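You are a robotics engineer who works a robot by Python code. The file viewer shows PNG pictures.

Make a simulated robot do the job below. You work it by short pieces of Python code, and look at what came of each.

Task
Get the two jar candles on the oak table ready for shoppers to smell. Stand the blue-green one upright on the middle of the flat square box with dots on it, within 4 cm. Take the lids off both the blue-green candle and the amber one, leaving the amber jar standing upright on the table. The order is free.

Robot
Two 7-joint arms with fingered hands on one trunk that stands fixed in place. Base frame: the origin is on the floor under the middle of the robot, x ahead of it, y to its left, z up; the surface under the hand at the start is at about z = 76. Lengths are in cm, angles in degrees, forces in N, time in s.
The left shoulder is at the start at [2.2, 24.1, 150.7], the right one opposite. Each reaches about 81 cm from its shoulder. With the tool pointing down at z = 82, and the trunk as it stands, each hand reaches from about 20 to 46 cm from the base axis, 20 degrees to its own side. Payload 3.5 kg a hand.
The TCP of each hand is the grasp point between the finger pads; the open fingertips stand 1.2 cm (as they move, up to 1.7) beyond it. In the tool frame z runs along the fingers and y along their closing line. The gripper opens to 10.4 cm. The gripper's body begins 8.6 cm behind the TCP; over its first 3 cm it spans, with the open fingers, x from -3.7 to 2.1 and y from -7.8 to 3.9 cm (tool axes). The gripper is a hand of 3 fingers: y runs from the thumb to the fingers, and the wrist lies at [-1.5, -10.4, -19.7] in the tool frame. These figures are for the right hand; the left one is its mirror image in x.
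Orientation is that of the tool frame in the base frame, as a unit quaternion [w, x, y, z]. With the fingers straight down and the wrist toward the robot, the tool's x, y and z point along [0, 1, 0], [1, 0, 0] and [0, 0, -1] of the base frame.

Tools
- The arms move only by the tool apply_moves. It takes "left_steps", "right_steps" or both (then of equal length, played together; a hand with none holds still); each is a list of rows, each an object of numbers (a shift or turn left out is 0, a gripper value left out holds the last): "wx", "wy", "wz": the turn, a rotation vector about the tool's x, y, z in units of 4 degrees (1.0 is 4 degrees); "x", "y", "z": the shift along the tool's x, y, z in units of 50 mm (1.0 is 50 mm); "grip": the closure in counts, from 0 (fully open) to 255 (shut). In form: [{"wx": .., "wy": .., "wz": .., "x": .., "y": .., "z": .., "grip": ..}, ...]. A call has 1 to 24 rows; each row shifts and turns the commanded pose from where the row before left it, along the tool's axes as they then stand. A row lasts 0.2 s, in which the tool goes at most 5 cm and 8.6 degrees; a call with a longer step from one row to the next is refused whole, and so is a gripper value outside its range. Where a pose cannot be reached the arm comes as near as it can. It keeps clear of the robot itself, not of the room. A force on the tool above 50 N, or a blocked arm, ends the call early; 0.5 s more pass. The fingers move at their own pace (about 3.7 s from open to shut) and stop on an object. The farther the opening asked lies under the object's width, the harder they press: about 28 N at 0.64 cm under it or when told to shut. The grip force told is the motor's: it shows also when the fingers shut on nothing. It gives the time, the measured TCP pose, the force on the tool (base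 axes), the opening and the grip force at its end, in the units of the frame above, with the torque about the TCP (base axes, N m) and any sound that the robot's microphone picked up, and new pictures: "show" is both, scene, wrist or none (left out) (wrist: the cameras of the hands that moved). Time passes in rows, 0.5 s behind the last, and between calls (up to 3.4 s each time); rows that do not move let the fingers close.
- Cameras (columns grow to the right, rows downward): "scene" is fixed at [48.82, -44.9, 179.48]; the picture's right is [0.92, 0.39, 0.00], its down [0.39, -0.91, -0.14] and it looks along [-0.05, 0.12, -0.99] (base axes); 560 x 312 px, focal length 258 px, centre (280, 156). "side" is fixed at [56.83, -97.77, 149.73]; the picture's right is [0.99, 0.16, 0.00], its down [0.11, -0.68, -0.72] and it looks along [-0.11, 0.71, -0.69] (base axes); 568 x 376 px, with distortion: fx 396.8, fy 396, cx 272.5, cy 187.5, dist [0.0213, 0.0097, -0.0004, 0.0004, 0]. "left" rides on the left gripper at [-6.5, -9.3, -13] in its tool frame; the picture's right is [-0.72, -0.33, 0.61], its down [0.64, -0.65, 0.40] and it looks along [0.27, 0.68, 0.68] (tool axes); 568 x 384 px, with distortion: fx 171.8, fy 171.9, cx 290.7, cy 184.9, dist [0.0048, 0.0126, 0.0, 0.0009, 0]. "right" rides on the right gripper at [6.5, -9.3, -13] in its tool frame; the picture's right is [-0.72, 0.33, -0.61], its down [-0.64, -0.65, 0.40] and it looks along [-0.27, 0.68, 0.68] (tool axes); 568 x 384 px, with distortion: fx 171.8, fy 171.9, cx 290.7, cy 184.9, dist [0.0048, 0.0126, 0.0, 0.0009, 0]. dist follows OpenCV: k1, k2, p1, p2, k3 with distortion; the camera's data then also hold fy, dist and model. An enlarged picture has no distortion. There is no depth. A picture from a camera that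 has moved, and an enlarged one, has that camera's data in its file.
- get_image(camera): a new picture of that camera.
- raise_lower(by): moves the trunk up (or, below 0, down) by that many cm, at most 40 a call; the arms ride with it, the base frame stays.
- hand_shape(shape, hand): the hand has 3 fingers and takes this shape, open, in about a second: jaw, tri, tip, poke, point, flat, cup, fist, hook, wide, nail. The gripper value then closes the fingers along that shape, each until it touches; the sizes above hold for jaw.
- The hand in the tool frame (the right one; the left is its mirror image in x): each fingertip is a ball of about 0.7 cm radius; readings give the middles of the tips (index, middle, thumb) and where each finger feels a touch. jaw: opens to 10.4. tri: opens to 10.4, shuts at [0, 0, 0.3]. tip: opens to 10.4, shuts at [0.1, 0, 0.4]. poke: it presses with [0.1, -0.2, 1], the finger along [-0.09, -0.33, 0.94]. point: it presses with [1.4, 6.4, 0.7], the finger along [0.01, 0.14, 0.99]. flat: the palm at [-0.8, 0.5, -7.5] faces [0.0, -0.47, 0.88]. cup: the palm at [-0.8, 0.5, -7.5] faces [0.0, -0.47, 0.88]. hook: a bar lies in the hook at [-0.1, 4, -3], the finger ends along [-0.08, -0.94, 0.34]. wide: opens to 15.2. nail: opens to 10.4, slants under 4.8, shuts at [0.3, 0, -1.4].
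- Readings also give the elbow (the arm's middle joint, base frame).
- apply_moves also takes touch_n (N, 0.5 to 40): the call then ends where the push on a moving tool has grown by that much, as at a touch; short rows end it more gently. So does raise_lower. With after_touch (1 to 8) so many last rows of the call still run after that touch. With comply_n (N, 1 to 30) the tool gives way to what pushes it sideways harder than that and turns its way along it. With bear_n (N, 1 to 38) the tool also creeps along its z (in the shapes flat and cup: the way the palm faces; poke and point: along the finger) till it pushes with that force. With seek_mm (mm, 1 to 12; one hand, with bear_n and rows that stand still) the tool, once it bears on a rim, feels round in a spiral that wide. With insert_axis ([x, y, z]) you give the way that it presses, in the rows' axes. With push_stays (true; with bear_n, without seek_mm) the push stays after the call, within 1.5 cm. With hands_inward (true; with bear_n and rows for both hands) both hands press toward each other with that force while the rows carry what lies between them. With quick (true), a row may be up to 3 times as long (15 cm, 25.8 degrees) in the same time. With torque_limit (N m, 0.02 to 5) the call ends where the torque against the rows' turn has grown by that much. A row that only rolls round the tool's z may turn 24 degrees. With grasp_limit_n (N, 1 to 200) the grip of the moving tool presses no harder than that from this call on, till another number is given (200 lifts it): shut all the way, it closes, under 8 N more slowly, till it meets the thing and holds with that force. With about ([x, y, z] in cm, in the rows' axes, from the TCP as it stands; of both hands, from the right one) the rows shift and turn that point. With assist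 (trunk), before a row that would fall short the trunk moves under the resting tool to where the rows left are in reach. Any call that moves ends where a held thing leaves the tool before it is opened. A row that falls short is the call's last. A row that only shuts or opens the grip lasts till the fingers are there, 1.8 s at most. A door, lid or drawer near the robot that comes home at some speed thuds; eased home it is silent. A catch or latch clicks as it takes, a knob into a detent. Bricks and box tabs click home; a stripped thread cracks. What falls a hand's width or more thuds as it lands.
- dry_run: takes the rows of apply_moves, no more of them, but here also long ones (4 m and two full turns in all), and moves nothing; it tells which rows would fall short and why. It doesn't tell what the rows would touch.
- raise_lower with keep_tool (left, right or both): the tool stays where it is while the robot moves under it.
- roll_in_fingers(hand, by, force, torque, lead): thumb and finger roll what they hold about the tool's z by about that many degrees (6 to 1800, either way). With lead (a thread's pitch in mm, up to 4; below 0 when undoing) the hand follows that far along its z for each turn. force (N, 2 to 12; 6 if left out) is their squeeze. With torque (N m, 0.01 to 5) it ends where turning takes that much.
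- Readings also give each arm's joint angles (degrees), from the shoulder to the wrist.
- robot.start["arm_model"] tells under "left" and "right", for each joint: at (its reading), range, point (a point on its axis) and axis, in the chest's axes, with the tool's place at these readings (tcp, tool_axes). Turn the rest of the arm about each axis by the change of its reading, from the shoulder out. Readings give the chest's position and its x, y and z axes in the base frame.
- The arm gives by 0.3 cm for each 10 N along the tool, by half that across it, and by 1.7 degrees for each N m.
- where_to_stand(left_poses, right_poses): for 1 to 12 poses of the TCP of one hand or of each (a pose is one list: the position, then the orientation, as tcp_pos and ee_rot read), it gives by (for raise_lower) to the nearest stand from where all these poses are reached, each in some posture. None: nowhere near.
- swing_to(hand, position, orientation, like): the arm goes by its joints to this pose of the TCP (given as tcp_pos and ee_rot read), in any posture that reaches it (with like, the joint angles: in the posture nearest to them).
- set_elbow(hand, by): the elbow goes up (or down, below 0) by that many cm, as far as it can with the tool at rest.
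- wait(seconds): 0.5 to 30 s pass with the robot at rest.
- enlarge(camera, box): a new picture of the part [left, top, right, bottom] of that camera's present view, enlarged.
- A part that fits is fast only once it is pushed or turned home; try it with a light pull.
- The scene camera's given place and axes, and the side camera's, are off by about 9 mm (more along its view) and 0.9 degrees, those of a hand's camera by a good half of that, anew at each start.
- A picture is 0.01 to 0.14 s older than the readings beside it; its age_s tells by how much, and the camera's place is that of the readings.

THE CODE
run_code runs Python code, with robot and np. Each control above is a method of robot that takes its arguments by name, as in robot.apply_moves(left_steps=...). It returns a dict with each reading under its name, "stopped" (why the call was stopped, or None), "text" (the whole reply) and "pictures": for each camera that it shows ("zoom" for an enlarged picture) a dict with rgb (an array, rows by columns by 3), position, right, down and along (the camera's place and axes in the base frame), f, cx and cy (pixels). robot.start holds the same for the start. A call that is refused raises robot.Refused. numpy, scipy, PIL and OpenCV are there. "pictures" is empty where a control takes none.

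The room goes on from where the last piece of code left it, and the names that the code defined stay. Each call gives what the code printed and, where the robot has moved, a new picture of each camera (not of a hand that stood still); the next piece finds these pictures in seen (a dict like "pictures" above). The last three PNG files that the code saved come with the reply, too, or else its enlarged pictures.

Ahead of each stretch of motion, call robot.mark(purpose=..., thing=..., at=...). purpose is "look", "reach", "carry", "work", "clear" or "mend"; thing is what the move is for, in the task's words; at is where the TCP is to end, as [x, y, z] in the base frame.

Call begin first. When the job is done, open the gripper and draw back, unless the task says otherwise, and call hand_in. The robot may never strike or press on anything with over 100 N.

Request:
begin()

```text
The code runs in /workdir/runs/start0.
time: 0.0
left_tcp_pos: [28.34, -1.14, 105.91]
left_ee_rot: [-0.001, 0.707, 0.708, 0.0]
left_contact_force: [0.0, 0.6, 0.1]
left_wrist_torque: [0.0, 0.0, 0.01]
left_grip_width: 10.36
left_finger_force: 0.0
left_shape: jaw
left_fingertips: [[-0.64, 5.78, 0.25], [1.12, 5.87, 0.35], [0.02, -5.92, 0.2]]
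left_joint angles: [13.6, 10.4, -71.5, 110.4, -19.2, -92.7, 69.7]
left_elbow: [9.96, 27.04, 121.21]
right_tcp_pos: [27.53, -34.48, 104.59]
right_ee_rot: [0.0, 0.706, 0.708, 0.0]
right_contact_force: [0.1, -0.8, 0.4]
right_wrist_torque: [-0.01, -0.01, -0.04]
right_grip_width: 10.36
right_finger_force: 0.0
right_shape: jaw
right_fingertips: [[0.54, 5.8, 0.32], [-1.05, 5.87, 0.41], [0.01, -5.88, 0.2]]
right_joint angles: [-36.1, 39.4, 2.8, 123.5, 17.9, -48.0, 25.3]
right_elbow: [-9.1, -43.15, 130.39]
trunk travel left (down, up): [-60.1, 15.3]
chest position: [0.23, 0.04, 150.72]
chest axes: [[1.0, 0.0002, -0.0054], [-0.0002, 1.0, 0.0], [0.0054, 0.0, 1.0]]
at 0 s; pictures: scene, right, left, side
```

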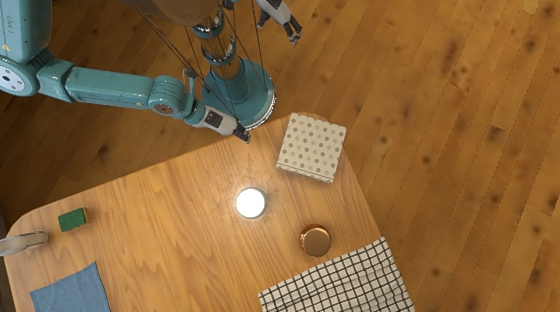

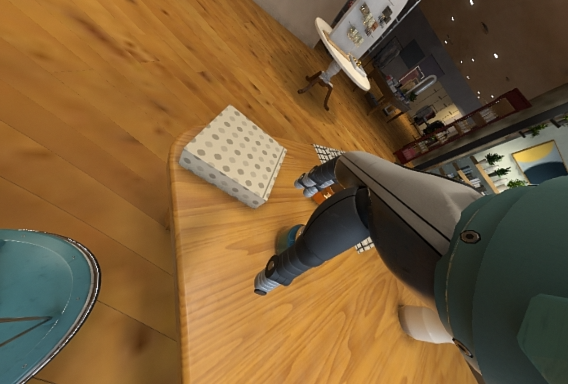

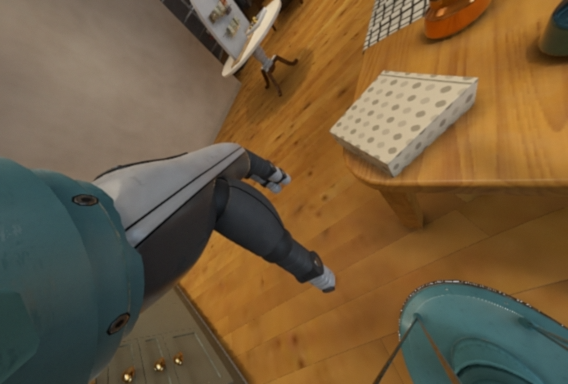

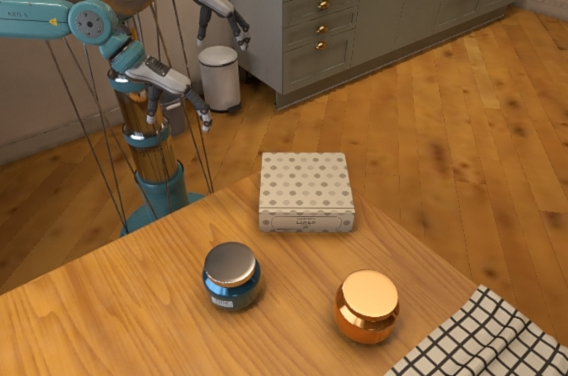

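```python
import numpy as np, json
from PIL import Image
print(robot.start.keys())
print(robot.start['arm_model'])
for k,v in robot.start['pictures'].items():
    print(k,{a:(b if a!='rgb' else b.shape) for a,b in v.items()})
z1=robot.enlarge(camera='side',box=[180,225,290,320])
z2=robot.enlarge(camera='side',box=[310,255,420,355])
z3=robot.enlarge(camera='side',box=[240,135,380,245])
for i,z in enumerate([z1,z2,z3]):
    p=z['pictures']['zoom'];print({a:(b if a!='rgb' else b.shape) for a,b in p.items()})
    Image.fromarray(p['rgb']).save(f'z{i}.png')
```

```text
dict_keys(['stopped', 'text', 'time', 'left_tcp_pos', 'left_ee_rot', 'left_contact_force', 'left_wrist_torque', 'left_grip_width', 'left_finger_force', 'left_shape', 'left_fingertips', 'left_joint angles', 'left_elbow', 'right_tcp_pos', 'right_ee_rot', 'right_contact_force', 'right_wrist_torque', 'right_grip_width', 'right_finger_force', 'right_shape', 'right_fingertips', 'right_joint angles', 'right_elbow', 'trunk travel left (down, up)', 'chest position', 'chest axes', 'pictures', 'arm_model'])
{'left': {'at': [13.64, 10.36, -71.47, 110.36, -19.2, -92.74, 69.73], 'range': [[-66.0, 170.0], [-23.0, 147.0], [-147.0, 147.0], [2.0, 144.0], [-164.0, 164.0], [-115.0, 115.0], [-172.0, 172.0]], 'point': [[2.0, 17.35, 0.0], [2.0, 24.05, 0.0], [4.1, 25.68, -8.65], [10.0, 26.8, -29.09], [13.17, 18.0, -29.55], [17.84, 0.26, -24.87], [21.17, 0.26, -29.24]], 'axis': [[0.0, -1.0, 0.0], [0.9718, 0.0, 0.2359], [-0.2321, -0.1798, 0.9559], [-0.9079, -0.3125, -0.2792], [-0.2465, 0.937, -0.2474], [-0.746, -0.3464, -0.5688], [-0.6062, -0.0004, 0.7953]], 'slides': [False, False, False, False, False, False, False], 'tcp': [28.39, -1.24, -44.54], 'tool_axes': [[-0.0003, 1.0, 0.0003], [1.0, 0.0003, 0.0055], [0.0055, 0.0003, -1.0]]}, 'right':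 {'at': [-36.06, 39.42, 2.8, 123.47, 17.94, -48.0, 25.3], 'range': [[-66.0, 170.0], [-23.0, 147.0], [-147.0, 147.0], [2.0, 144.0], [-164.0, 164.0], [-115.0, 115.0], [-172.0, 172.0]], 'point': [[2.0, -17.35, 0.0], [2.0, -24.05, 0.0], [-2.11, -29.8, -5.65], [-9.34, -43.31, -20.45], [-0.75, -42.05, -23.96], [17.03, -36.02, -26.32], [20.37, -36.02, -30.7]], 'axis': [[0.0, -1.0, 0.0], [-0.8084, 0.0, 0.5886], [-0.4547, -0.635, -0.6245], [0.3338, -0.7716, 0.5415], [0.9396, 0.3187, -0.1251], [0.341, -0.9036, 0.2591], [0.6061, 0.0006, -0.7954]], 'slides': [False, False, False, False, False, False, False], 'tcp': [27.58, -34.5, -45.99], 'tool_axes': [[-0.0012, 1.0, -0.0001], [1.0, 0.0012, 0.0054], [0.0054, -0.0001, -1.0]]}}
scene {'position': array([ 48.82, -44.9 , 179.48]), 'right': array([0.9197, 0.3926, 0.    ]), 'down': array([ 0.389 , -0.9112, -0.1357]), 'along': array([-0.0533,  0.1248, -0.9907]), 'f': 258.4, 'cx': 280.0, 'cy': 156.0, 'age_s': 0.025, 'rgb': (312, 560, 3)}
right {'position': array([ 18.2 , -27.89, 117.4 ]), 'right': array([ 0.3274, -0.7186,  0.6135]), 'down': array([-0.652 , -0.6418, -0.4038]), 'along': array([ 0.6839, -0.2678, -0.6787]), 'f': 171.8, 'cx': 290.7, 'cy': 184.9, 'fy': 171.9, 'dist': array([0.0048, 0.0126, 0.    , 0.0009, 0.    ]), 'model': 'radial', 'age_s': 0.045, 'rgb': (384, 568, 3)}
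left {'position': array([ 18.95,  -7.75, 118.93]), 'right': array([-0.3256, -0.7195, -0.6135]), 'down': array([-0.6529,  0.6404, -0.4045]), 'along': array([ 0.6839,  0.2688, -0.6783]), 'f': 171.8, 'cx': 290.7, 'cy': 184.9, 'fy': 171.9, 'dist': array([0.0048, 0.0126, 0.    , 0.0009, 0.    ]), 'model': 'radial', 'age_s': 0.037, 'rgb': (384, 568, 3)}
side {'position': array([ 56.83, -97.77, 149.73]), 'right': array([0.9875, 0.1575, 0.    ]), 'down': array([ 0.1086, -0.6813, -0.7239]), 'along': array([-0.114 ,  0.7148, -0.6899]), 'f': 396.8, 'cx': 272.5, 'cy': 187.5, 'fy': 396.0, 'dist': array([ 0.0213,  0.0097, -0.0004,  0.0004,  0.    ]), 'model': 'radial', 'age_s': 0.022, 'rgb': (376, 568, 3)}
{'position': array([ 56.83, -97.77, 149.73]), 'right': array([0.9875, 0.1575, 0.    ]), 'down': array([ 0.1086, -0.6813, -0.7239]), 'along': array([-0.114 ,  0.7148, -0.6899]), 'f': 1574.0, 'cx': 432.4, 'cy': -149.0, 'age_s': 0.022, 'rgb': (377, 568, 3)}
{'position': array([ 56.83, -97.77, 149.73]), 'right': array([0.9875, 0.1575, 0.    ]), 'down': array([ 0.1086, -0.6813, -0.7239]), 'along': array([-0.114 ,  0.7148, -0.6899]), 'f': 1497.3, 'cx': -63.6, 'cy': -254.6, 'age_s': 0.022, 'rgb': (377, 568, 3)}
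{'position': array([ 56.83, -97.77, 149.73]), 'right': array([0.9875, 0.1575, 0.    ]), 'down': array([ 0.1086, -0.6813, -0.7239]), 'along': array([-0.114 ,  0.7148, -0.6899]), 'f': 1355.3, 'cx': 156.3, 'cy': 179.6, 'age_s': 0.022, 'rgb': (377, 568, 3)}
at 0 s; pictures: z0.png, z1.png, z2.png
```

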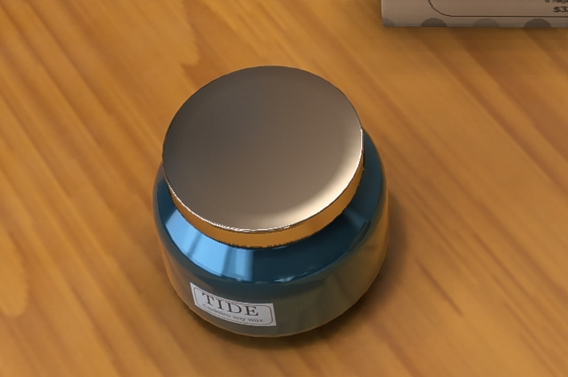

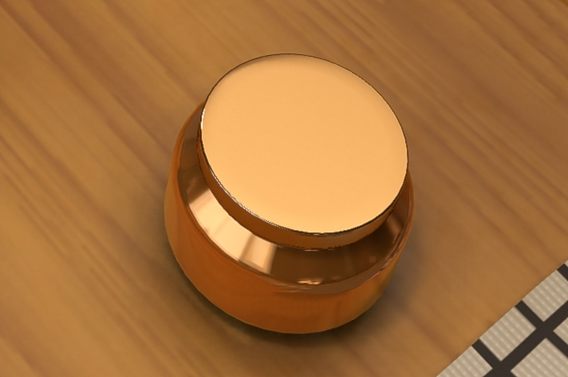

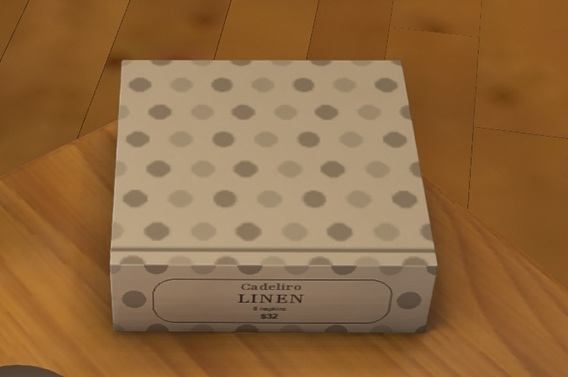

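```python
S1,S2,S3=[z['pictures']['zoom'] for z in (z1,z2,z3)]
def enl(cam,box,name):
    p=robot.enlarge(camera=cam,box=box)['pictures']['zoom']
    Image.fromarray(p['rgb']).save(name+'.png'); print(name,p['f'],p['cx'],p['cy'],p['rgb'].shape)
    return p
T1=enl('scene',[205,177,299,229],'t1')
T2=enl('scene',[269,215,363,267],'t2')
T3=enl('scene',[235,103,390,190],'t3')
```

```text
t1 1539.6 446.8 -124.0 (312, 560, 3)
t2 1539.6 65.5 -350.4 (312, 560, 3)
t3 926.8 163.4 190.1 (312, 560, 3)
at 0 s; pictures: t1.png, t2.png, t3.png
```

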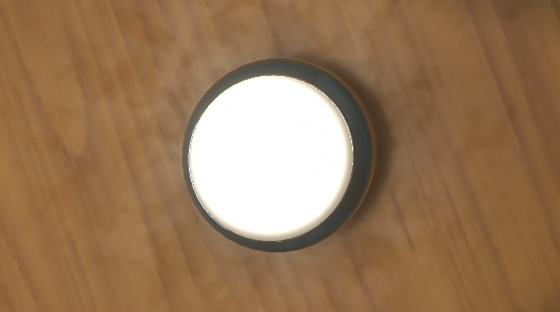

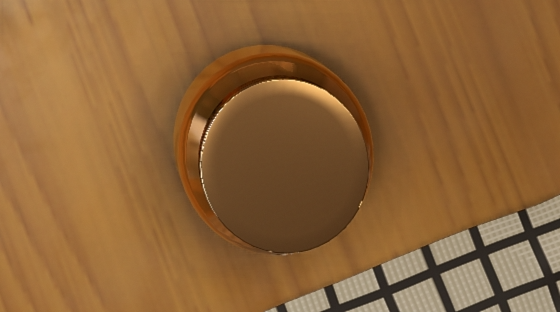

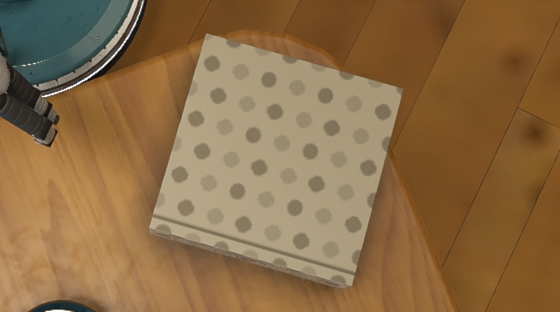

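```python
L1=enl('left',[400,0,568,110],'l1')
L2=enl('left',[310,55,500,190],'l2')
R1=enl('right',[160,90,370,270],'r1')
```

```text
l1 600.6 -346.5 624.1 (383, 568, 3)
l2 490.7 -32.3 368.1 (383, 568, 3)
r1 366.4 338.3 201.7 (383, 568, 3)
at 0 s; pictures: l1.png, l2.png, r1.png
```

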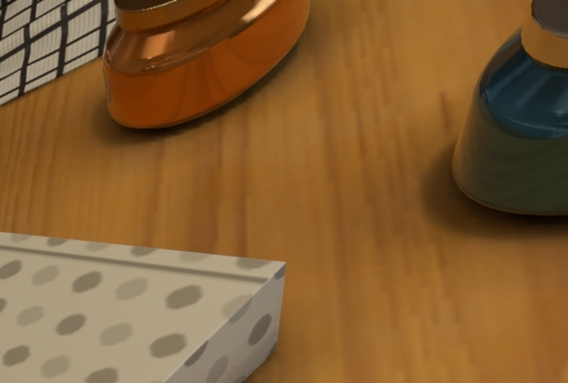

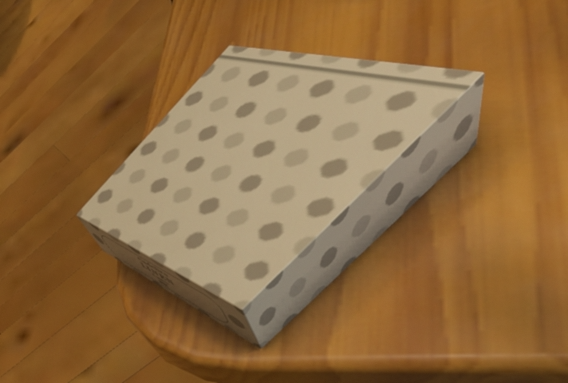

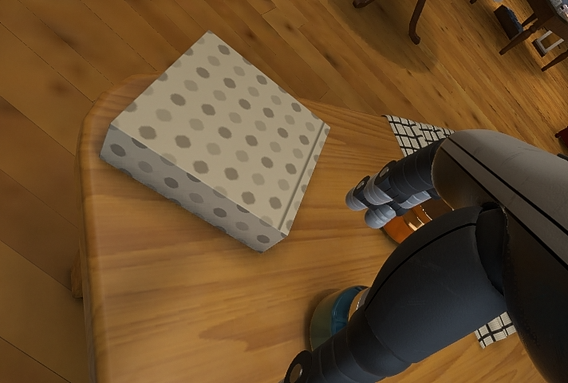

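```python
import cv2
from scipy.spatial.transform import Rotation as Rot, Slerp
from scipy.optimize import least_squares
np.set_printoptions(precision=2,suppress=True,linewidth=160)
def ray(p,u,v):
    if 'dist' in p:
        K=np.array([[p['f'],0,p['cx']],[0,p.get('fy',p['f']),p['cy']],[0,0,1]])
        x,y=cv2.undistortPoints(np.array([[[u,v]]],float),K,np.array(p['dist']))[0,0]
    else: x,y=(u-p['cx'])/p['f'],(v-p['cy'])/p['f']
    d=np.array(p['along'])+x*np.array(p['right'])+y*np.array(p['down'])
    return np.array(p['position'],float),d/np.linalg.norm(d)
def proj(p,P):
    P=np.atleast_2d(P)-p['position']
    c=np.stack([P@p['right'],P@p['down'],P@p['along']],1)
    K=np.array([[p['f'],0,p['cx']],[0,p.get('fy',p['f']),p['cy']],[0,0,1]])
    return cv2.projectPoints(c,np.zeros(3),np.zeros(3),K,np.array(p.get('dist',np.zeros(5)),float))[0][:,0]
def onz(p,u,v,z):
    o,d=ray(p,u,v); return o+d*(z-o[2])/d[2]
def tri(obs):
    A=np.zeros((3,3));b=np.zeros(3);rs=[]
    for p,u,v in obs:
        o,d=ray(p,u,v);M=np.eye(3)-np.outer(d,d);A+=M;b+=M@o;rs.append((o,M))
    X=np.linalg.solve(A,b)
    return X,np.array([np.linalg.norm(M@(X-o)) for o,M in rs])
print('blue lid',tri([(S1,262.5,148),(T1,271,158)]))
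print('amber lid',tri([(S2,304.5,144),(T2,285.5,166)]))
cs=[[(S3,122,60),(T3,206,33),(L2,243,309),(R1,110,123)],
[(S3,402,60),(T3,404,88),(L2,78,214),(R1,209,31)],
[(S3,438,265),(T3,352,286),(L2,231,45),(R1,330,127)],
[(S3,110,265),(T3,149,228),(L2,485,72),(R1,287,236)]]
C=[]
for c in cs:
    X,r=tri(c);print(X,r,tri(c[:2]),tri(c[2:]));C.append(X)
C=np.array(C);print(C.mean(0))
print('bottoms',tri([(S3,113,331),(L2,478,146),(R1,263,253)]),tri([(L2,261,348),(R1,99,157)]))
for z in (76,): print(onz(S3,113,331,z),onz(S3,425,332,z))
```

```text
blue lid (array([ 40.88, -52.98,  84.66]), array([0.19, 0.19]))
amber lid (array([ 68.01, -56.21,  85.54]), array([0.28, 0.28]))
[ 40.85 -15.65  82.5 ] [0.44 0.59 0.19 0.85] (array([ 41.02, -15.17,  82.67]), array([0.1, 0.1])) (array([ 41.47, -16.  ,  80.97]), array([0.07, 0.07]))
[ 62.64 -12.7   82.32] [0.9  0.5  0.24 1.09] (array([ 62.77, -12.73,  83.49]), array([0.08, 0.08])) (array([ 64.11, -12.96,  80.47]), array([0.23, 0.23]))
[ 65.42 -34.33  82.5 ] [0.76 0.22 0.19 0.78] (array([ 65.56, -34.35,  83.5 ]), array([0.1, 0.1])) (array([ 66.51, -35.09,  81.19]), array([0.17, 0.17]))
[ 43.7  -37.26  82.58] [0.39 0.3  0.05 0.65] (array([ 43.88, -36.97,  82.62]), array([0.09, 0.09])) (array([ 44.32, -38.14,  81.34]), array([0.15, 0.15]))
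[ 53.15 -24.98  82.47]
bottoms (array([ 43.72, -37.47,  75.75]), array([0.53, 0.4 , 0.58])) (array([ 41.61, -16.  ,  73.64]), array([0.06, 0.06]))
[ 44.07 -37.16  76.  ] [ 65.81 -33.78  76.  ]
at 0 s; pictures: none, as the robot has not moved
```

```python
H1=enl('side',[100,40,240,140],'h1')
H2=enl('scene',[170,95,270,151],'h2')
H3=enl('side',[170,0,280,65],'h3')
for side in ('left','right'):
    s=robot.start; q=s[side+'_ee_rot'];R=Rot.from_quat([*q[1:],q[0]])
    tips=R.apply(s[side+'_fingertips'])+s[side+'_tcp_pos']
    print(side,tips)
    for p in (H1,H2,H3): print(proj(p,tips))
```

```text
h1 1494.8 668.7 554.8 (377, 568, 3)
h2 1439.8 614.3 339.9 (312, 560, 3)
h3 2055.2 529.1 988.6 (377, 568, 3)
left [[ 34.12  -1.77 105.65]
 [ 34.21  -0.01 105.55]
 [ 22.42  -1.13 105.72]]
[[561.23  25.81]
 [567.88  16.32]
 [397.42   9.34]]
[[ 676.26 -295.47]
 [ 689.97 -321.14]
 [ 486.51 -383.11]]
[[381.34 261.3 ]
 [390.49 248.25]
 [156.12 238.64]]
right [[ 33.33 -33.92 104.27]
 [ 33.4  -35.51 104.18]
 [ 21.65 -34.49 104.39]]
[[421.97 308.25]
 [415.2  326.84]
 [208.84 292.8 ]]
[[427.76 230.62]
 [417.04 258.46]
 [224.2  155.71]]
[[ 189.87  649.62]
 [ 180.57  675.18]
 [-103.17  628.38]]
at 0 s; pictures: h1.png, h2.png, h3.png
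```

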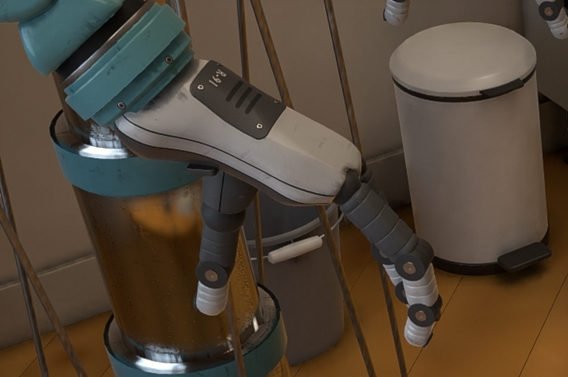

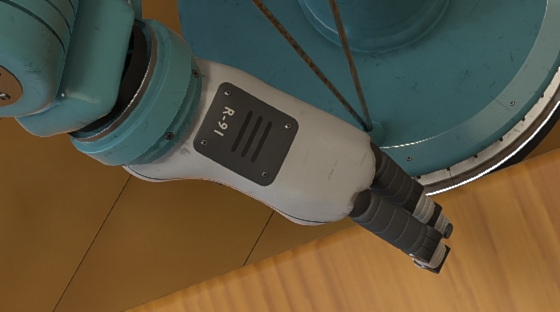

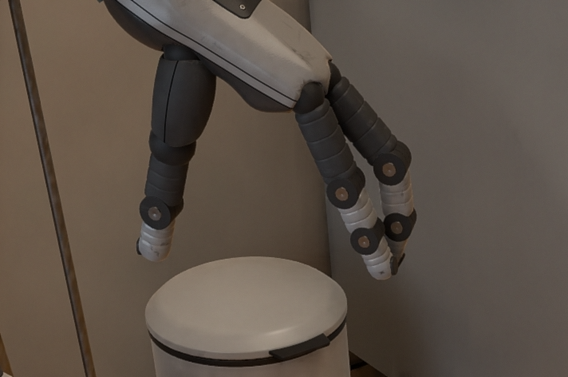

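```python
def corr(p,c):
    R=Rot.from_rotvec(np.radians(c[3:6]));q=dict(p)
    q['position']=np.array(p['position'])+c[:3]
    for k in('right','down','along'):q[k]=R.apply(p[k])
    return q
camid={id(S1):0,id(S2):0,id(S3):0,id(H1):0,id(H3):0,id(T1):1,id(T2):1,id(T3):1,id(H2):1,id(L1):2,id(L2):2,id(R1):3}
def circ(c,r,z,n=72):
    a=np.linspace(0,2*np.pi,n,endpoint=False);return np.stack([c[0]+r*np.cos(a),c[1]+r*np.sin(a),np.full(n,z)],1)
def bbox(p,P):
    u=proj(p,P);return np.r_[u.min(0),u.max(0)]
def boxc(b,z):
    cx,cy,a,w,h=b;R=np.array([[np.cos(a),-np.sin(a)],[np.sin(a),np.cos(a)]])
    return np.array([[*(np.array([cx,cy])+R@np.array([sx*w/2,sy*h/2])),z] for sx,sy in((-1,1),(1,1),(1,-1),(-1,-1))])
def res(x):
    cc=x[:24].reshape(4,6);r=[]
    for i in range(4):
        s=1 if i<2 else .55
        r+=list(cc[i,:3]/(.6*s))+list(cc[i,3:]/(.55*s))
    P=lambda p:corr(p,cc[camid[id(p)]])
    b=x[24:29];zt,z0=x[29:31]
    Ct=boxc(b,zt);Cb=boxc(b,z0)
    for X,c in zip(Ct,cs):
        for p,u,v in c:r+=list((proj(P(p),X)[0]-[u,v])/1.2)
    for X,p,u,v in [(Cb[3],S3,113,331),(Cb[2],S3,425,332),(Cb[3],L2,478,146),(Cb[3],R1,263,253),(Cb[0],L2,261,348),(Cb[0],R1,99,157)]:
        r+=list((proj(P(p),X)[0]-[u,v])/1.5)
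    for X,p,u,v in [([21.65,-34.49,104.39],H1,210,302),([33.4,-35.51,104.18],H1,418,335),([22.42,-1.13,105.72],H3,154,246),([34.12,-1.77,105.65],H3,380,266)]:
        r+=list((proj(P(p),np.array(X))[0]-[u,v])/3)
    B=x[31:35];A=x[35:39]
    for J,p,bb in [(B,S1,[162,66,363,231]),(B,T1,[189,75,353,241]),(A,S2,[200,53,409,234]),(A,T2,[200,78,370,254])]:
        r+=list((bbox(P(p),circ(J,J[3],J[2]))-bb)/1.2)
    r.append((z0-76)/.7)
    return np.array(r)
x0=np.r_[np.zeros(24),53,-25,.13,22,22,82.5,76,41,-53,84.6,5,68,-56,85.5,5]
sol=least_squares(res,x0);x=sol.x
print(sol.cost,x[:24].reshape(4,6),x[24:31],x[31:35],x[35:39],sep='\n')
print(np.sqrt(np.diag(np.linalg.inv(sol.jac.T@sol.jac)))[24:])
CC=x[:24].reshape(4,6)
```

```text
15.998938886521504
[[ 0.04  0.36 -0.06 -0.17  0.82 -0.35]
 [ 0.02  0.14 -0.24 -0.17  0.13  0.64]
 [-0.07  0.01  0.4  -0.03 -0.26 -0.08]
 [-0.17  0.43  0.73  0.44 -0.38  0.05]]
[ 52.9  -24.97   0.13  21.77  21.71  83.15  76.3 ]
[ 40.67 -53.11  85.61   4.93]
[ 67.56 -56.06  85.64   4.97]
[0.15 0.23 0.   0.12 0.11 0.22 0.26 0.16 0.22 0.26 0.03 0.23 0.24 0.28 0.03]
at 0 s; pictures: none, as the robot has not moved
```

```python
BL=x[31:35].copy();AM=x[35:39].copy();BOX=x[24:31].copy()
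def overlay(p,rings,name,sc=2):
    im=cv2.resize(p['rgb'],None,fx=sc,fy=sc,interpolation=cv2.INTER_CUBIC).copy()
    cols=[(255,0,0),(0,255,0),(0,255,255),(255,0,255),(255,255,0),(255,255,255),(0,0,255)]
    for i,P in enumerate(rings):
        for u in proj(p,P): cv2.circle(im,tuple(int(round(a)) for a in (u+.5)*sc-.5),1,cols[i%7],-1)
    Image.fromarray(im).save(name+'.png')
prof=[(4.95,85.6),(4.95,84.0),(6.0,82.0),(6.0,77.2),(5.4,76.3)]
overlay(corr(S1,CC[0]),[circ(BL,r,z) for r,z in prof],'o1')
overlay(corr(S2,CC[0]),[circ(AM,r,z) for r,z in prof],'o2')
overlay(corr(L1,CC[2]),[np.r_[circ(AM,r,z),circ(BL,r,z)] for r,z in prof],'o3')
```

```text
at 0 s; pictures: o1.png, o2.png, o3.png
```

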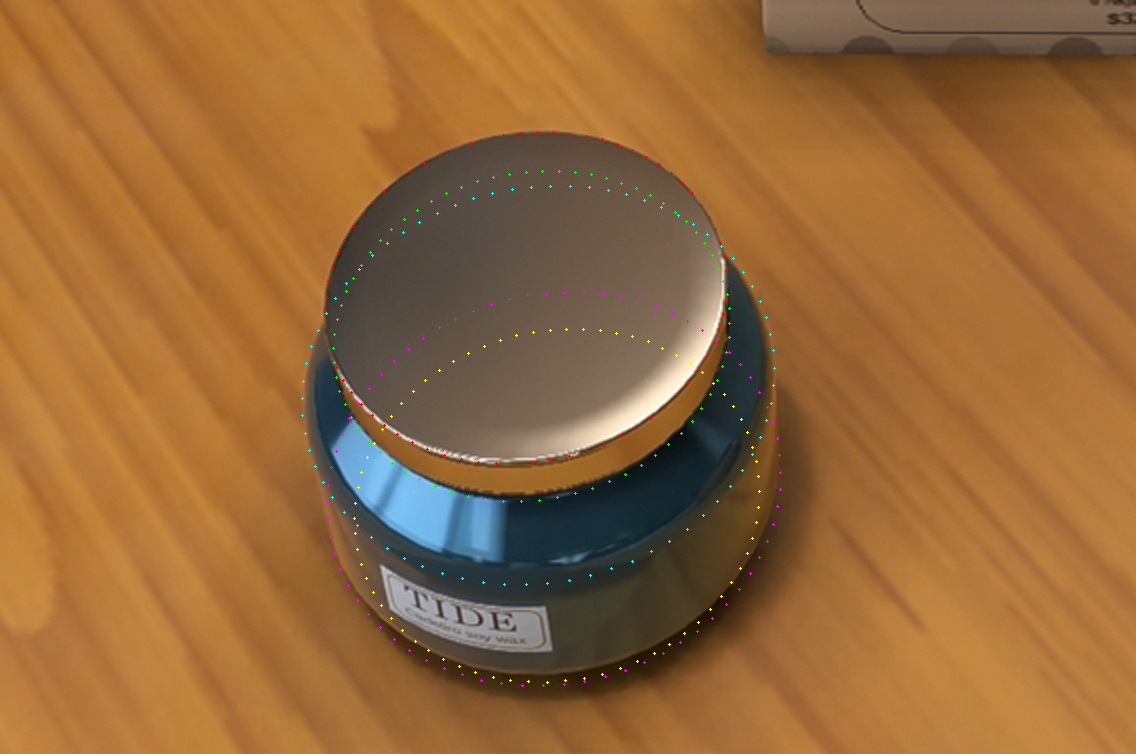

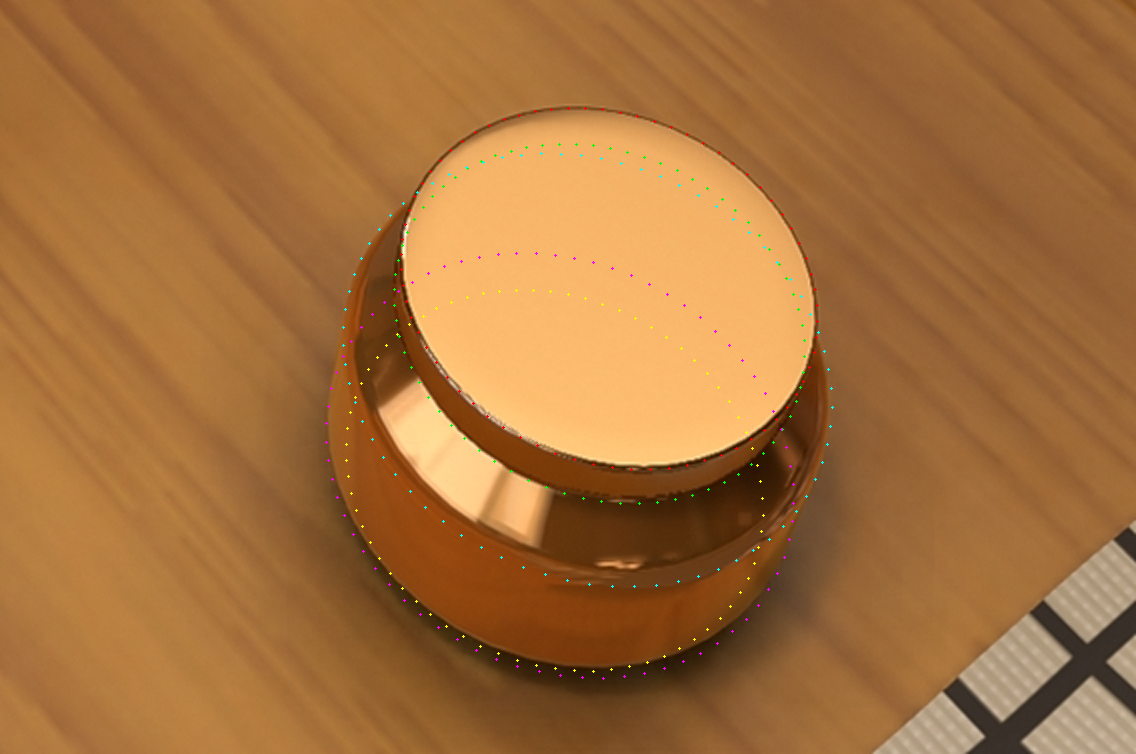

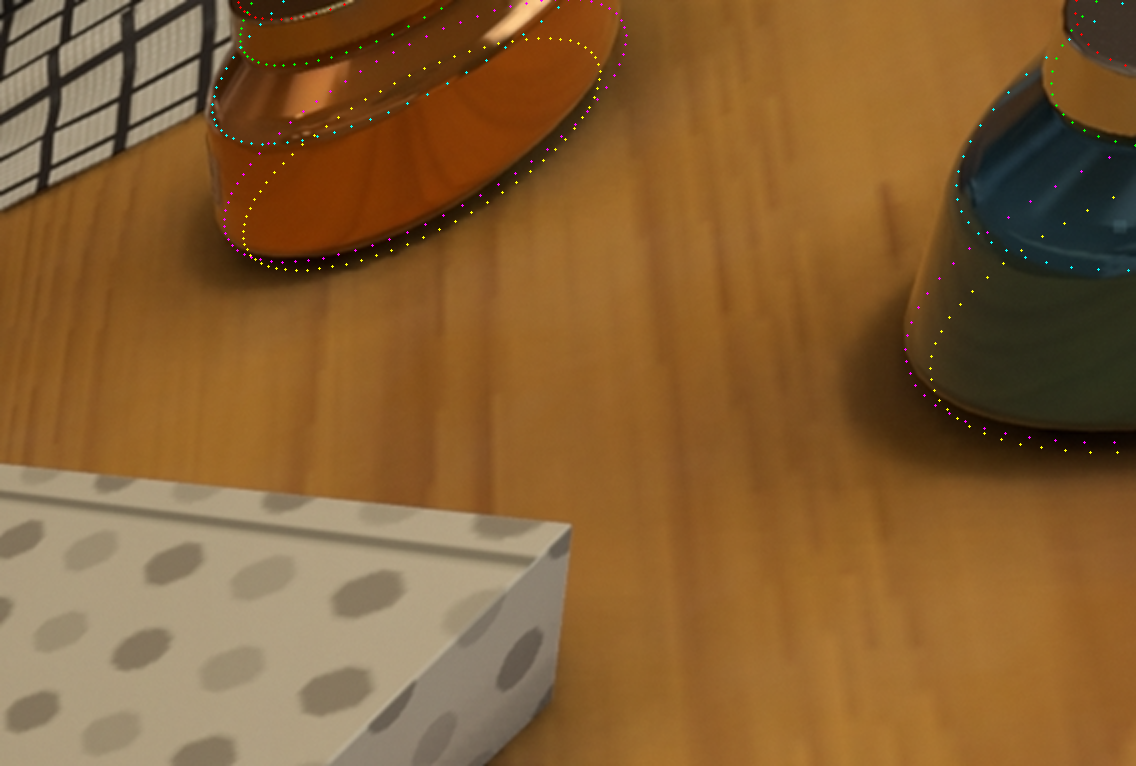

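```python
def Rdown(yaw,tilt=0):
    R0=Rot.from_matrix(np.array([[0,1,0],[1,0,0],[0,0,-1]]).T)
    return Rot.from_euler('z',yaw,degrees=True)*Rot.from_euler('y',-tilt,degrees=True)*R0
def Q(R):
    q=R.as_quat();return [float(q[3]),*map(float,q[:3])]
def pose(p,R):return [*map(float,p),*Q(R)]
for name,p in [('blue',[40.7,-53.1,80]),('box',[52.9,-25,87]),('amber',[67.6,-56.1,84.3])]:
    for yaw in(-60,-40,-25,-10,0,20):
        r=robot.where_to_stand(right_poses=[pose(p,Rdown(yaw))]);print(name,yaw,r['text'])
```

```text
blue -60 by: -30.0
blue -40 by: -30.0
blue -25 by: -30.0
blue -10 by: -30.0
blue 0 by: -30.0
blue 20 by: -30.0
box -60 by: -30.0
box -40 by: -20.0
box -25 by: -20.0
box -10 by: -20.0
box 0 by: -20.0
box 20 by: -20.0
amber -60 by: -60.0
amber -40 by: -60.0
amber -25 by: -60.0
amber -10 by: -60.0
amber 0 by: -60.0
amber 20 by: None
at 0 s; pictures: scene, side
```

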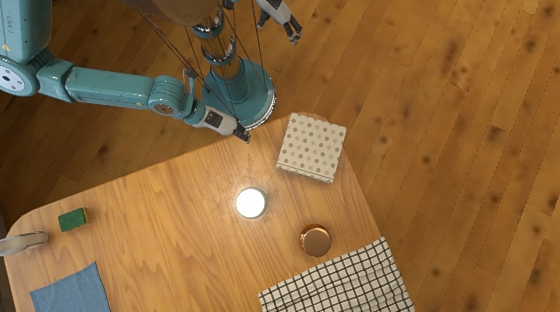

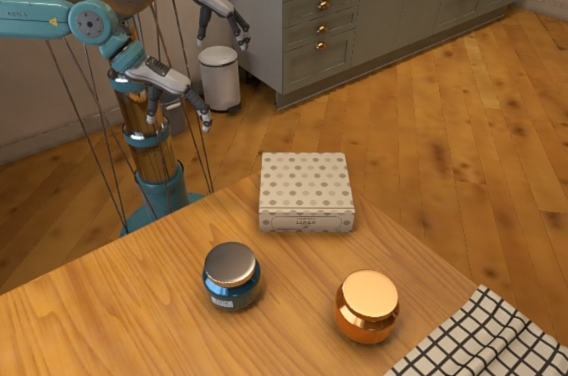

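```python
for z in (70,84.3,100,115):
    out=[]
    for xx in (60,64,68,70,72,74,76,78,80,84,90):
        r=robot.where_to_stand(right_poses=[pose([xx,-24,z],Rdown(0))]);out.append((xx,r.get('by')))
    print(z,out)
print(r)
def cur(side='right'):
    q=last[side+'_ee_rot'];return np.array(last[side+'_tcp_pos'],float),Rot.from_quat([*q[1:],q[0]])
last=robot.start
def rowto(p0,R0,p1,R1,grip=None):
    d=R0.inv().apply(np.array(p1)-p0)/5;w=np.degrees((R0.inv()*R1).as_rotvec())/4
    r=dict(x=d[0],y=d[1],z=d[2],wx=w[0],wy=w[1],wz=w[2]);r={k:float(v) for k,v in r.items()}
    if grip is not None:r['grip']=float(grip)
    return r
p0,R0=cur()
r=robot.dry_run(right_steps=[rowto(p0,R0,[67.6,-56.1,84.3],Rdown(-25))]);print(r)
```

```text
70 [(60, -40.0), (64, -50.0), (68, -50.0), (70, -50.0), (72, -60.0), (74, -60.0), (76, -60.0), (78, -60.0), (80, -60.0), (84, -60.0), (90, None)]
84.3 [(60, -30.0), (64, -40.0), (68, -50.0), (70, -50.0), (72, -60.0), (74, -60.0), (76, -60.0), (78, -60.0), (80, -60.0), (84, None), (90, None)]
100 [(60, -20.0), (64, -30.0), (68, -50.0), (70, -50.0), (72, -50.0), (74, -50.0), (76, -50.0), (78, None), (80, None), (84, None), (90, None)]
115 [(60, -20.0), (64, -20.0), (68, -30.0), (70, -30.0), (72, None), (74, None), (76, None), (78, None), (80, None), (84, None), (90, None)]
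{'stopped': None, 'text': 'by: None', 'by': None, 'pictures': {}}
{'stopped': None, 'text': 'right hand would fall short: row 1 (row 1: the arm is stretched; short by 20.9 cm and 10.0 degrees; the last pose is in reach with the trunk moved by -45.0 cm; with assist the robot looks for a place from which the rows are in reach)\nright fingertips at the last pose, as now bent (base frame): [[73.1, -58.1, 83.9], [72.4, -59.7, 83.8], [62.2, -53.7, 84.0]]', 'right hand would fall short': 'row 1 (row 1: the arm is stretched; short by 20.9 cm and 10.0 degrees; the last pose is in reach with the trunk moved by -45.0 cm; with assist the robot looks for a place from which the rows are in reach)', 'right fingertips at the last pose, as now bent (base frame)': [[73.1, -58.1, 83.9], [72.4, -59.7, 83.8], [62.2, -53.7, 84.0]], 'pictures': {}}
at 0 s; pictures: scene, side
```

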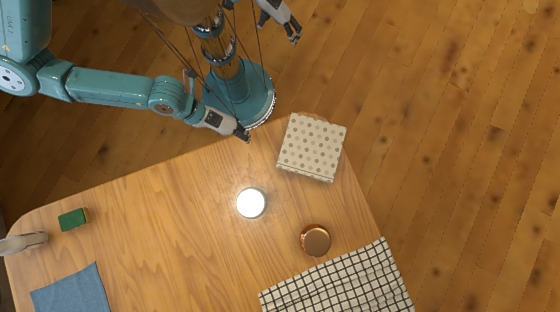

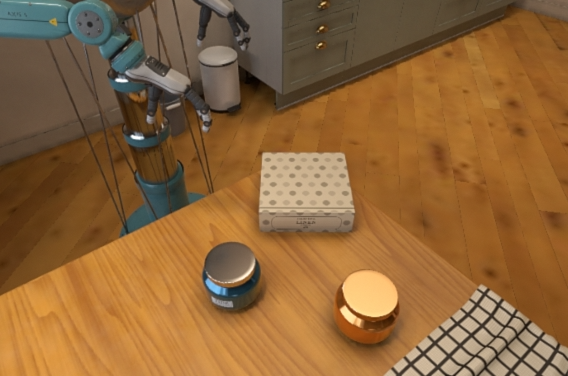

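```python
def ony(p,u,v,y):
    o,d=ray(p,u,v); return o+d*(y-o[1])/d[1]
h=corr(H1,CC[0])
for n,u,v,y in [('mcp',348,188,-36),('pip',410,267,-36.5),('dip',421,315,-36.3),('tip',418,335,-35.5),('tIP',212,275,-35.4),('tMCP',224,212,-34.5),('ttip',210,302,-34.5)]:
    print(n,R0.inv().apply(ony(h,u,v,y)-p0))
sc=corr(robot.start['pictures']['scene'],CC[1])
for u,v in [(20,215),(120,180),(240,137),(290,118),(305,112),(325,118),(345,150),(384,236),(260,293),(73,219),(97,263)]:
    print((u,v),onz(sc,u,v,76.3))
for yaw in (-20,-35):
    print(robot.dry_run(right_steps=[rowto(p0,R0,[40.7,-53.1,93],Rdown(yaw))])['text'])
```

```text
mcp [-1.53  3.69 -8.21]
pip [-2.04  6.39 -4.28]
dip [-1.84  6.5  -1.29]
tip [-1.04  5.87  0.57]
tIP [-0.91 -4.89 -2.16]
tMCP [-0.01 -3.81 -5.43]
ttip [-0.   -5.91  0.21]
(20, 215) [-40.81 -94.42  76.3 ]
(120, 180) [-11.47 -66.6   76.3 ]
(240, 137) [ 24.91 -31.57  76.3 ]
(290, 118) [ 40.34 -16.11  76.3 ]
(305, 112) [ 44.98 -11.3   76.3 ]
(325, 118) [ 53.48 -10.35  76.3 ]
(345, 150) [ 65.92 -19.38  76.3 ]
(384, 236) [ 92.15 -44.5   76.3 ]
(260, 293) [ 56.95 -82.66  76.3 ]
(73, 219) [-21.02 -87.37  76.3 ]
(97, 263) [ -4.4  -97.97  76.3 ]
every row is in reach
right fingertips at the last pose, as now bent (base frame): [[46.3, -54.6, 92.6], [45.8, -56.2, 92.5], [35.1, -51.1, 92.7]]
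every row is in reach
right fingertips at the last pose, as now bent (base frame): [[45.8, -56.0, 92.6], [44.9, -57.4, 92.5], [35.8, -49.8, 92.7]]
at 0 s; pictures: scene, side
```

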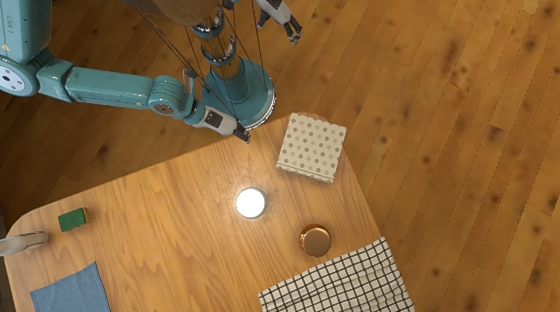

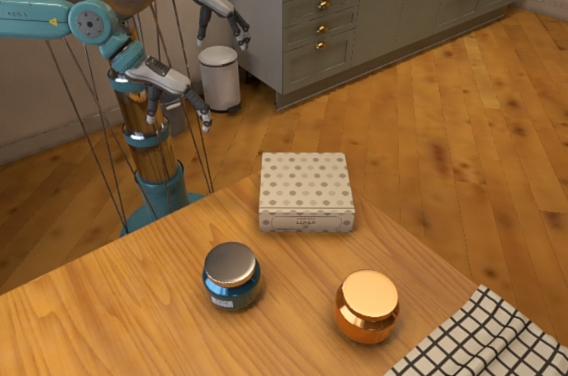

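```python
robot.mark(purpose='reach',thing='blue-green candle',at=[40.7,-53.1,80])
last=robot.hand_shape(shape='wide',hand='right');print(last['text'])
H4=enl('side',[115,55,235,140],'h4')
H5=enl('scene',[180,100,274,152],'h5')
```

```text
time: 0.9
left_tcp_pos: [28.34, -1.15, 105.91]
left_ee_rot: [-0.001, 0.707, 0.708, 0.0]
left_contact_force: [0.2, 0.2, -0.6]
left_wrist_torque: [-0.02, -0.02, 0.01]
left_grip_width: 10.36
left_finger_force: 0.1
left_shape: jaw
left_fingertips: [[-0.64, 5.78, 0.25], [1.12, 5.87, 0.35], [0.02, -5.92, 0.2]]
left_joint angles: [13.6, 10.4, -71.5, 110.4, -19.2, -92.7, 69.7]
left_elbow: [9.96, 27.04, 121.21]
right_tcp_pos: [27.53, -34.48, 104.59]
right_ee_rot: [0.0, 0.706, 0.708, 0.0]
right_contact_force: [0.5, 0.6, -0.4]
right_wrist_torque: [0.03, -0.01, -0.02]
right_grip_width: 14.9
right_finger_force: 0.2
right_shape: wide
right_fingertips: [[0.54, 8.14, -1.29], [-1.1, 8.18, -1.26], [-0.17, -8.31, -1.32]]
right_joint angles: [-36.1, 39.4, 2.8, 123.5, 17.9, -48.0, 25.3]
right_elbow: [-9.08, -43.34, 130.19]
trunk travel left (down, up): [-60.1, 15.3]
chest position: [0.23, 0.04, 150.72]
chest axes: [[1.0, 0.0, -0.0054], [0.0, 1.0, 0.0], [0.0054, 0.0, 1.0]]
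h4 1758.5 714.4 586.6 (377, 568, 3)
h5 1539.6 595.7 334.7 (312, 560, 3)
at 1 s; pictures: scene, right, side, h4.png, h5.png
```

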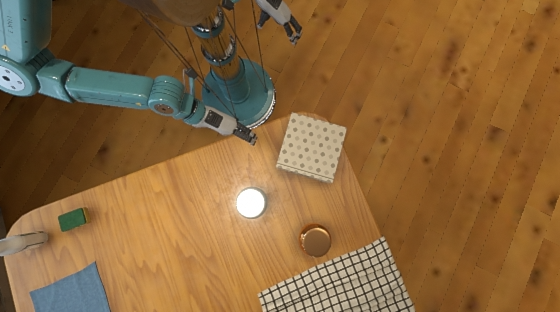

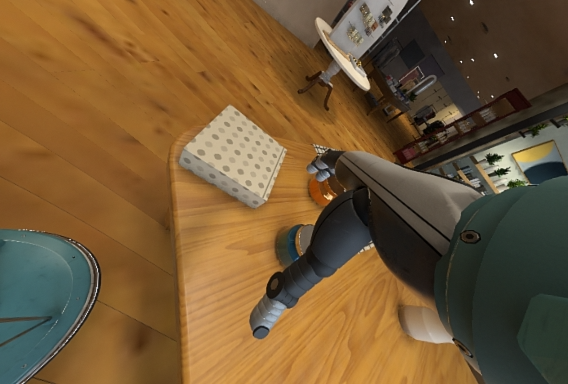

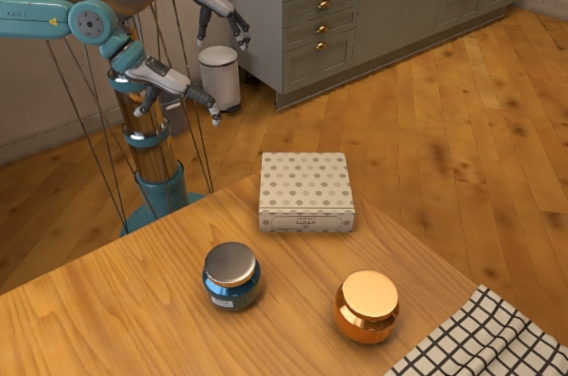

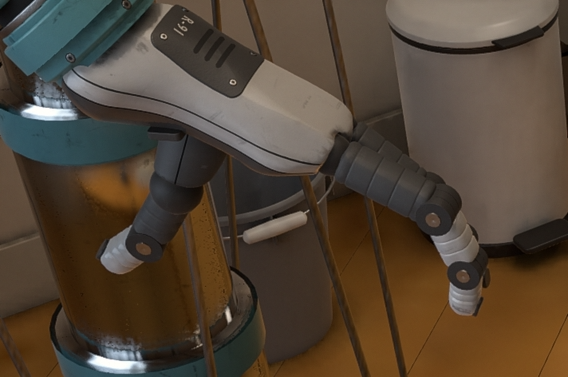

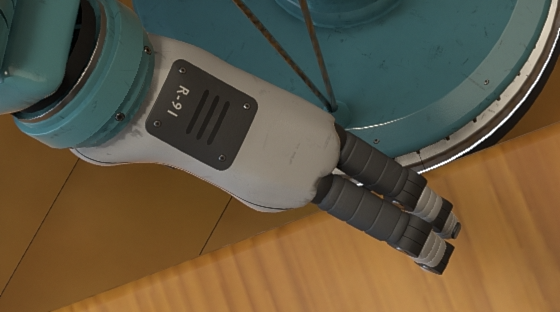

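```python
h=corr(H4,CC[0]);p0,R0=cur()
print(proj(h,R0.apply(last['right_fingertips'])+p0))
for n,u,v,y in [('mcp',335,155,-35.6),('pip',433,220,-36.5),('dip',462,275,-36.3),('tip',464,301,-35.5),('tIP',143,249,-35.4),('tMCP',176,190,-34.5),('ttip',115,260,-34.6),('tbase',192,135,-34),('palm',280,175,-37),('palm2',150,125,-37)]:
    print(n,R0.inv().apply(ony(h,u,v,y)-p0))
Rz=enl('right',[220,130,420,350],'rz')
print(proj(Rz,R0.apply(last['right_fingertips'])+p0))
prof=[(4.95,85.6),(4.95,84.2),(5.9,82.2),(5.9,77.2)]
overlay(corr(Rz,CC[3]),[np.r_[circ(AM,r,z),circ(BL,r,z)] for r,z in prof],'o3')
```

```text
[[473.13 276.82]
 [464.85 298.41]
 [115.1  259.03]]
mcp [-1.13  3.43 -7.96]
pip [-2.04  7.58 -5.75]
dip [-1.84  8.45 -2.98]
tip [-1.04  8.11 -1.08]
tIP [-0.9  -6.4  -2.47]
tMCP [-0.01 -4.6  -5.05]
ttip [-0.1  -8.37 -1.21]
tbase [ 0.49 -3.49 -7.5 ]
palm [-2.52  1.48 -7.7 ]
palm2 [-2.51 -3.66 -9.61]
rz 302.8 233.4 96.4 (383, 568, 3)
[[275.54  55.59]
 [290.85  70.83]
 [179.23 340.45]]
at 1 s; pictures: rz.png, o3.png
```

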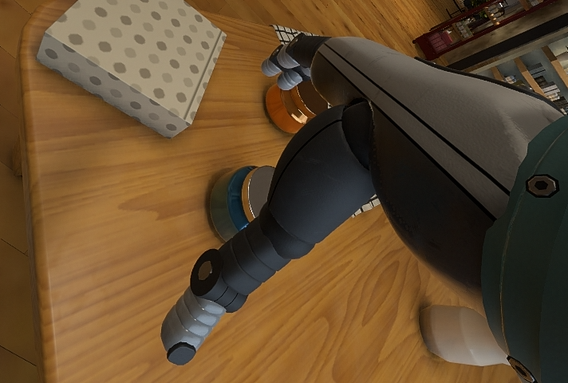

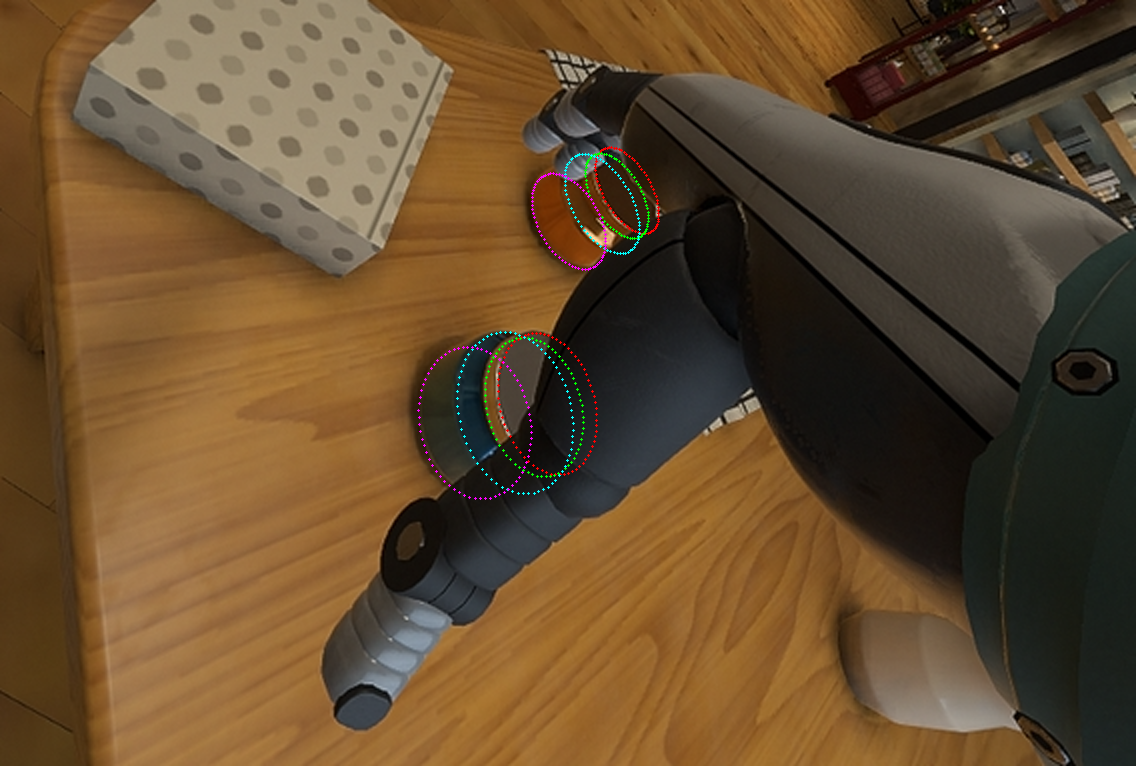

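```python
from scipy.interpolate import BSpline
def path(pts,R1=None,n=None,grip=None,side='right',vmax=3.6,start=None):
    """smooth rows through control points (corner-rounding spline), eased at both ends"""
    p0,R0=start if start is not None else cur(side)
    R1=R0 if R1 is None else R1
    P=np.array([p0,*pts],float);k=min(2,len(P)-1)
    t=np.r_[np.zeros(k),np.linspace(0,1,len(P)-k+1),np.ones(k)]
    C=BSpline(t,P,k)(np.linspace(0,1,400));s=np.r_[0,np.cumsum(np.linalg.norm(np.diff(C,axis=0),axis=1))]
    ang=np.degrees((R0.inv()*R1).magnitude())
    if n is None:n=int(max(2,np.ceil(s[-1]*1.5/vmax),np.ceil(ang*1.5/7.5)))
    u=np.linspace(0,1,n+1);e=3*u**2-2*u**3
    X=np.stack([np.interp(e*s[-1],s,C[:,i]) for i in range(3)],1)
    RR=Slerp([0,1],Rot.concatenate([R0,R1]))(e)
    path.X=X
    return [rowto(X[i],RR[i],X[i+1],RR[i+1],grip) for i in range(n)]
def brief(r,side='right'):
    print('stopped:',r['stopped'])
    other='left' if side=='right' else 'right'
    print('\n'.join(l for l in r['text'].split('\n') if not l.startswith(other)))
def go(rows,side='right',**kw):
    global last
    last=robot.apply_moves(**{side+'_steps':rows},**kw);brief(last,side);return last
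def tips(side='right'):
    p,R=cur(side);return R.apply(last[side+'_fingertips'])+p
robot.mark(purpose='reach',thing='lid of the blue-green candle',at=[40.7,-53.1,85.3])
rows=path([[40.7,-53.1,105.5]],Rdown(-30),grip=55)
d=robot.dry_run(right_steps=rows);print(len(rows),d['text'])
if 'every row' in d['text']:
    go(rows)
    last=robot.raise_lower(by=-15);print(last['text'])
    print(tips())
    H4=enl('side',[160,170,310,320],'h4')
    Rz=enl('right',[190,130,420,350],'rz')
```

```text
10 every row is in reach
right fingertips at the last pose, as now bent (base frame): [[48.0, -56.7, 106.7], [47.2, -58.2, 106.6], [33.4, -49.1, 106.8]]
stopped: None
time: 3.4
right_tcp_pos: [40.7, -53.11, 105.52]
right_ee_rot: [0.002, 0.866, 0.5, -0.002]
right_contact_force: [0.2, -0.2, 0.6]
right_wrist_torque: [-0.02, 0.01, 0.02]
right_grip_width: 12.0
right_finger_force: 0.1
right_shape: wide
right_fingertips: [[0.52, 6.55, -0.27], [-1.1, 6.67, 0.01], [0.02, -6.71, -0.32]]
right_joint angles: [-3.7, 42.1, 5.4, 87.6, 24.4, -54.9, 30.4]
right_elbow: [3.38, -44.56, 128.19]
right joints allow a turn about the tool's z of: [120.0, -90.0]
trunk travel left (down, up): [-60.1, 15.3]
chest position: [0.22, 0.04, 150.72]
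chest axes: [[1.0, 0.0, -0.0054], [0.0, 1.0, 0.0], [0.0054, 0.0, 1.0]]
time: 5.8
left_tcp_pos: [28.1, -1.3, 90.45]
left_ee_rot: [-0.007, 0.707, 0.707, -0.004]
left_contact_force: [1.0, -0.3, -0.6]
left_wrist_torque: [-0.01, 0.04, -0.02]
left_grip_width: 10.36
left_finger_force: 0.1
left_shape: jaw
left_fingertips: [[-0.64, 5.78, 0.25], [1.12, 5.87, 0.35], [0.02, -5.92, 0.2]]
left_joint angles: [13.7, 10.3, -71.7, 111.0, -20.2, -93.3, 69.5]
left_elbow: [10.12, 26.68, 105.83]
right_tcp_pos: [40.57, -53.24, 90.49]
right_ee_rot: [0.003, 0.866, 0.5, -0.002]
right_contact_force: [-0.2, 0.0, -0.2]
right_wrist_torque: [0.02, 0.02, 0.0]
right_grip_width: 11.99
right_finger_force: 0.1
right_shape: wide
right_fingertips: [[0.52, 6.55, -0.27], [-1.1, 6.67, 0.01], [0.02, -6.71, -0.32]]
right_joint angles: [-4.2, 38.1, 11.4, 90.3, 23.1, -56.8, 25.7]
right_elbow: [3.69, -42.9, 111.79]
trunk travel left (down, up): [-45.1, 30.3]
chest position: [1.47, -0.11, 135.64]
chest axes: [[0.9993, 0.0, -0.0385], [0.0, 1.0, -0.0001], [0.0385, 0.0001, 0.9993]]
[[ 46.5  -56.06  90.78]
 [ 45.8  -57.53  90.51]
 [ 34.77 -49.87  90.79]]
h4 996.0 378.0 43.9 (377, 568, 3)
rz 302.6 259.6 96.5 (383, 568, 3)
at 6 s; pictures: scene, right, left, side, h4.png, rz.png
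```

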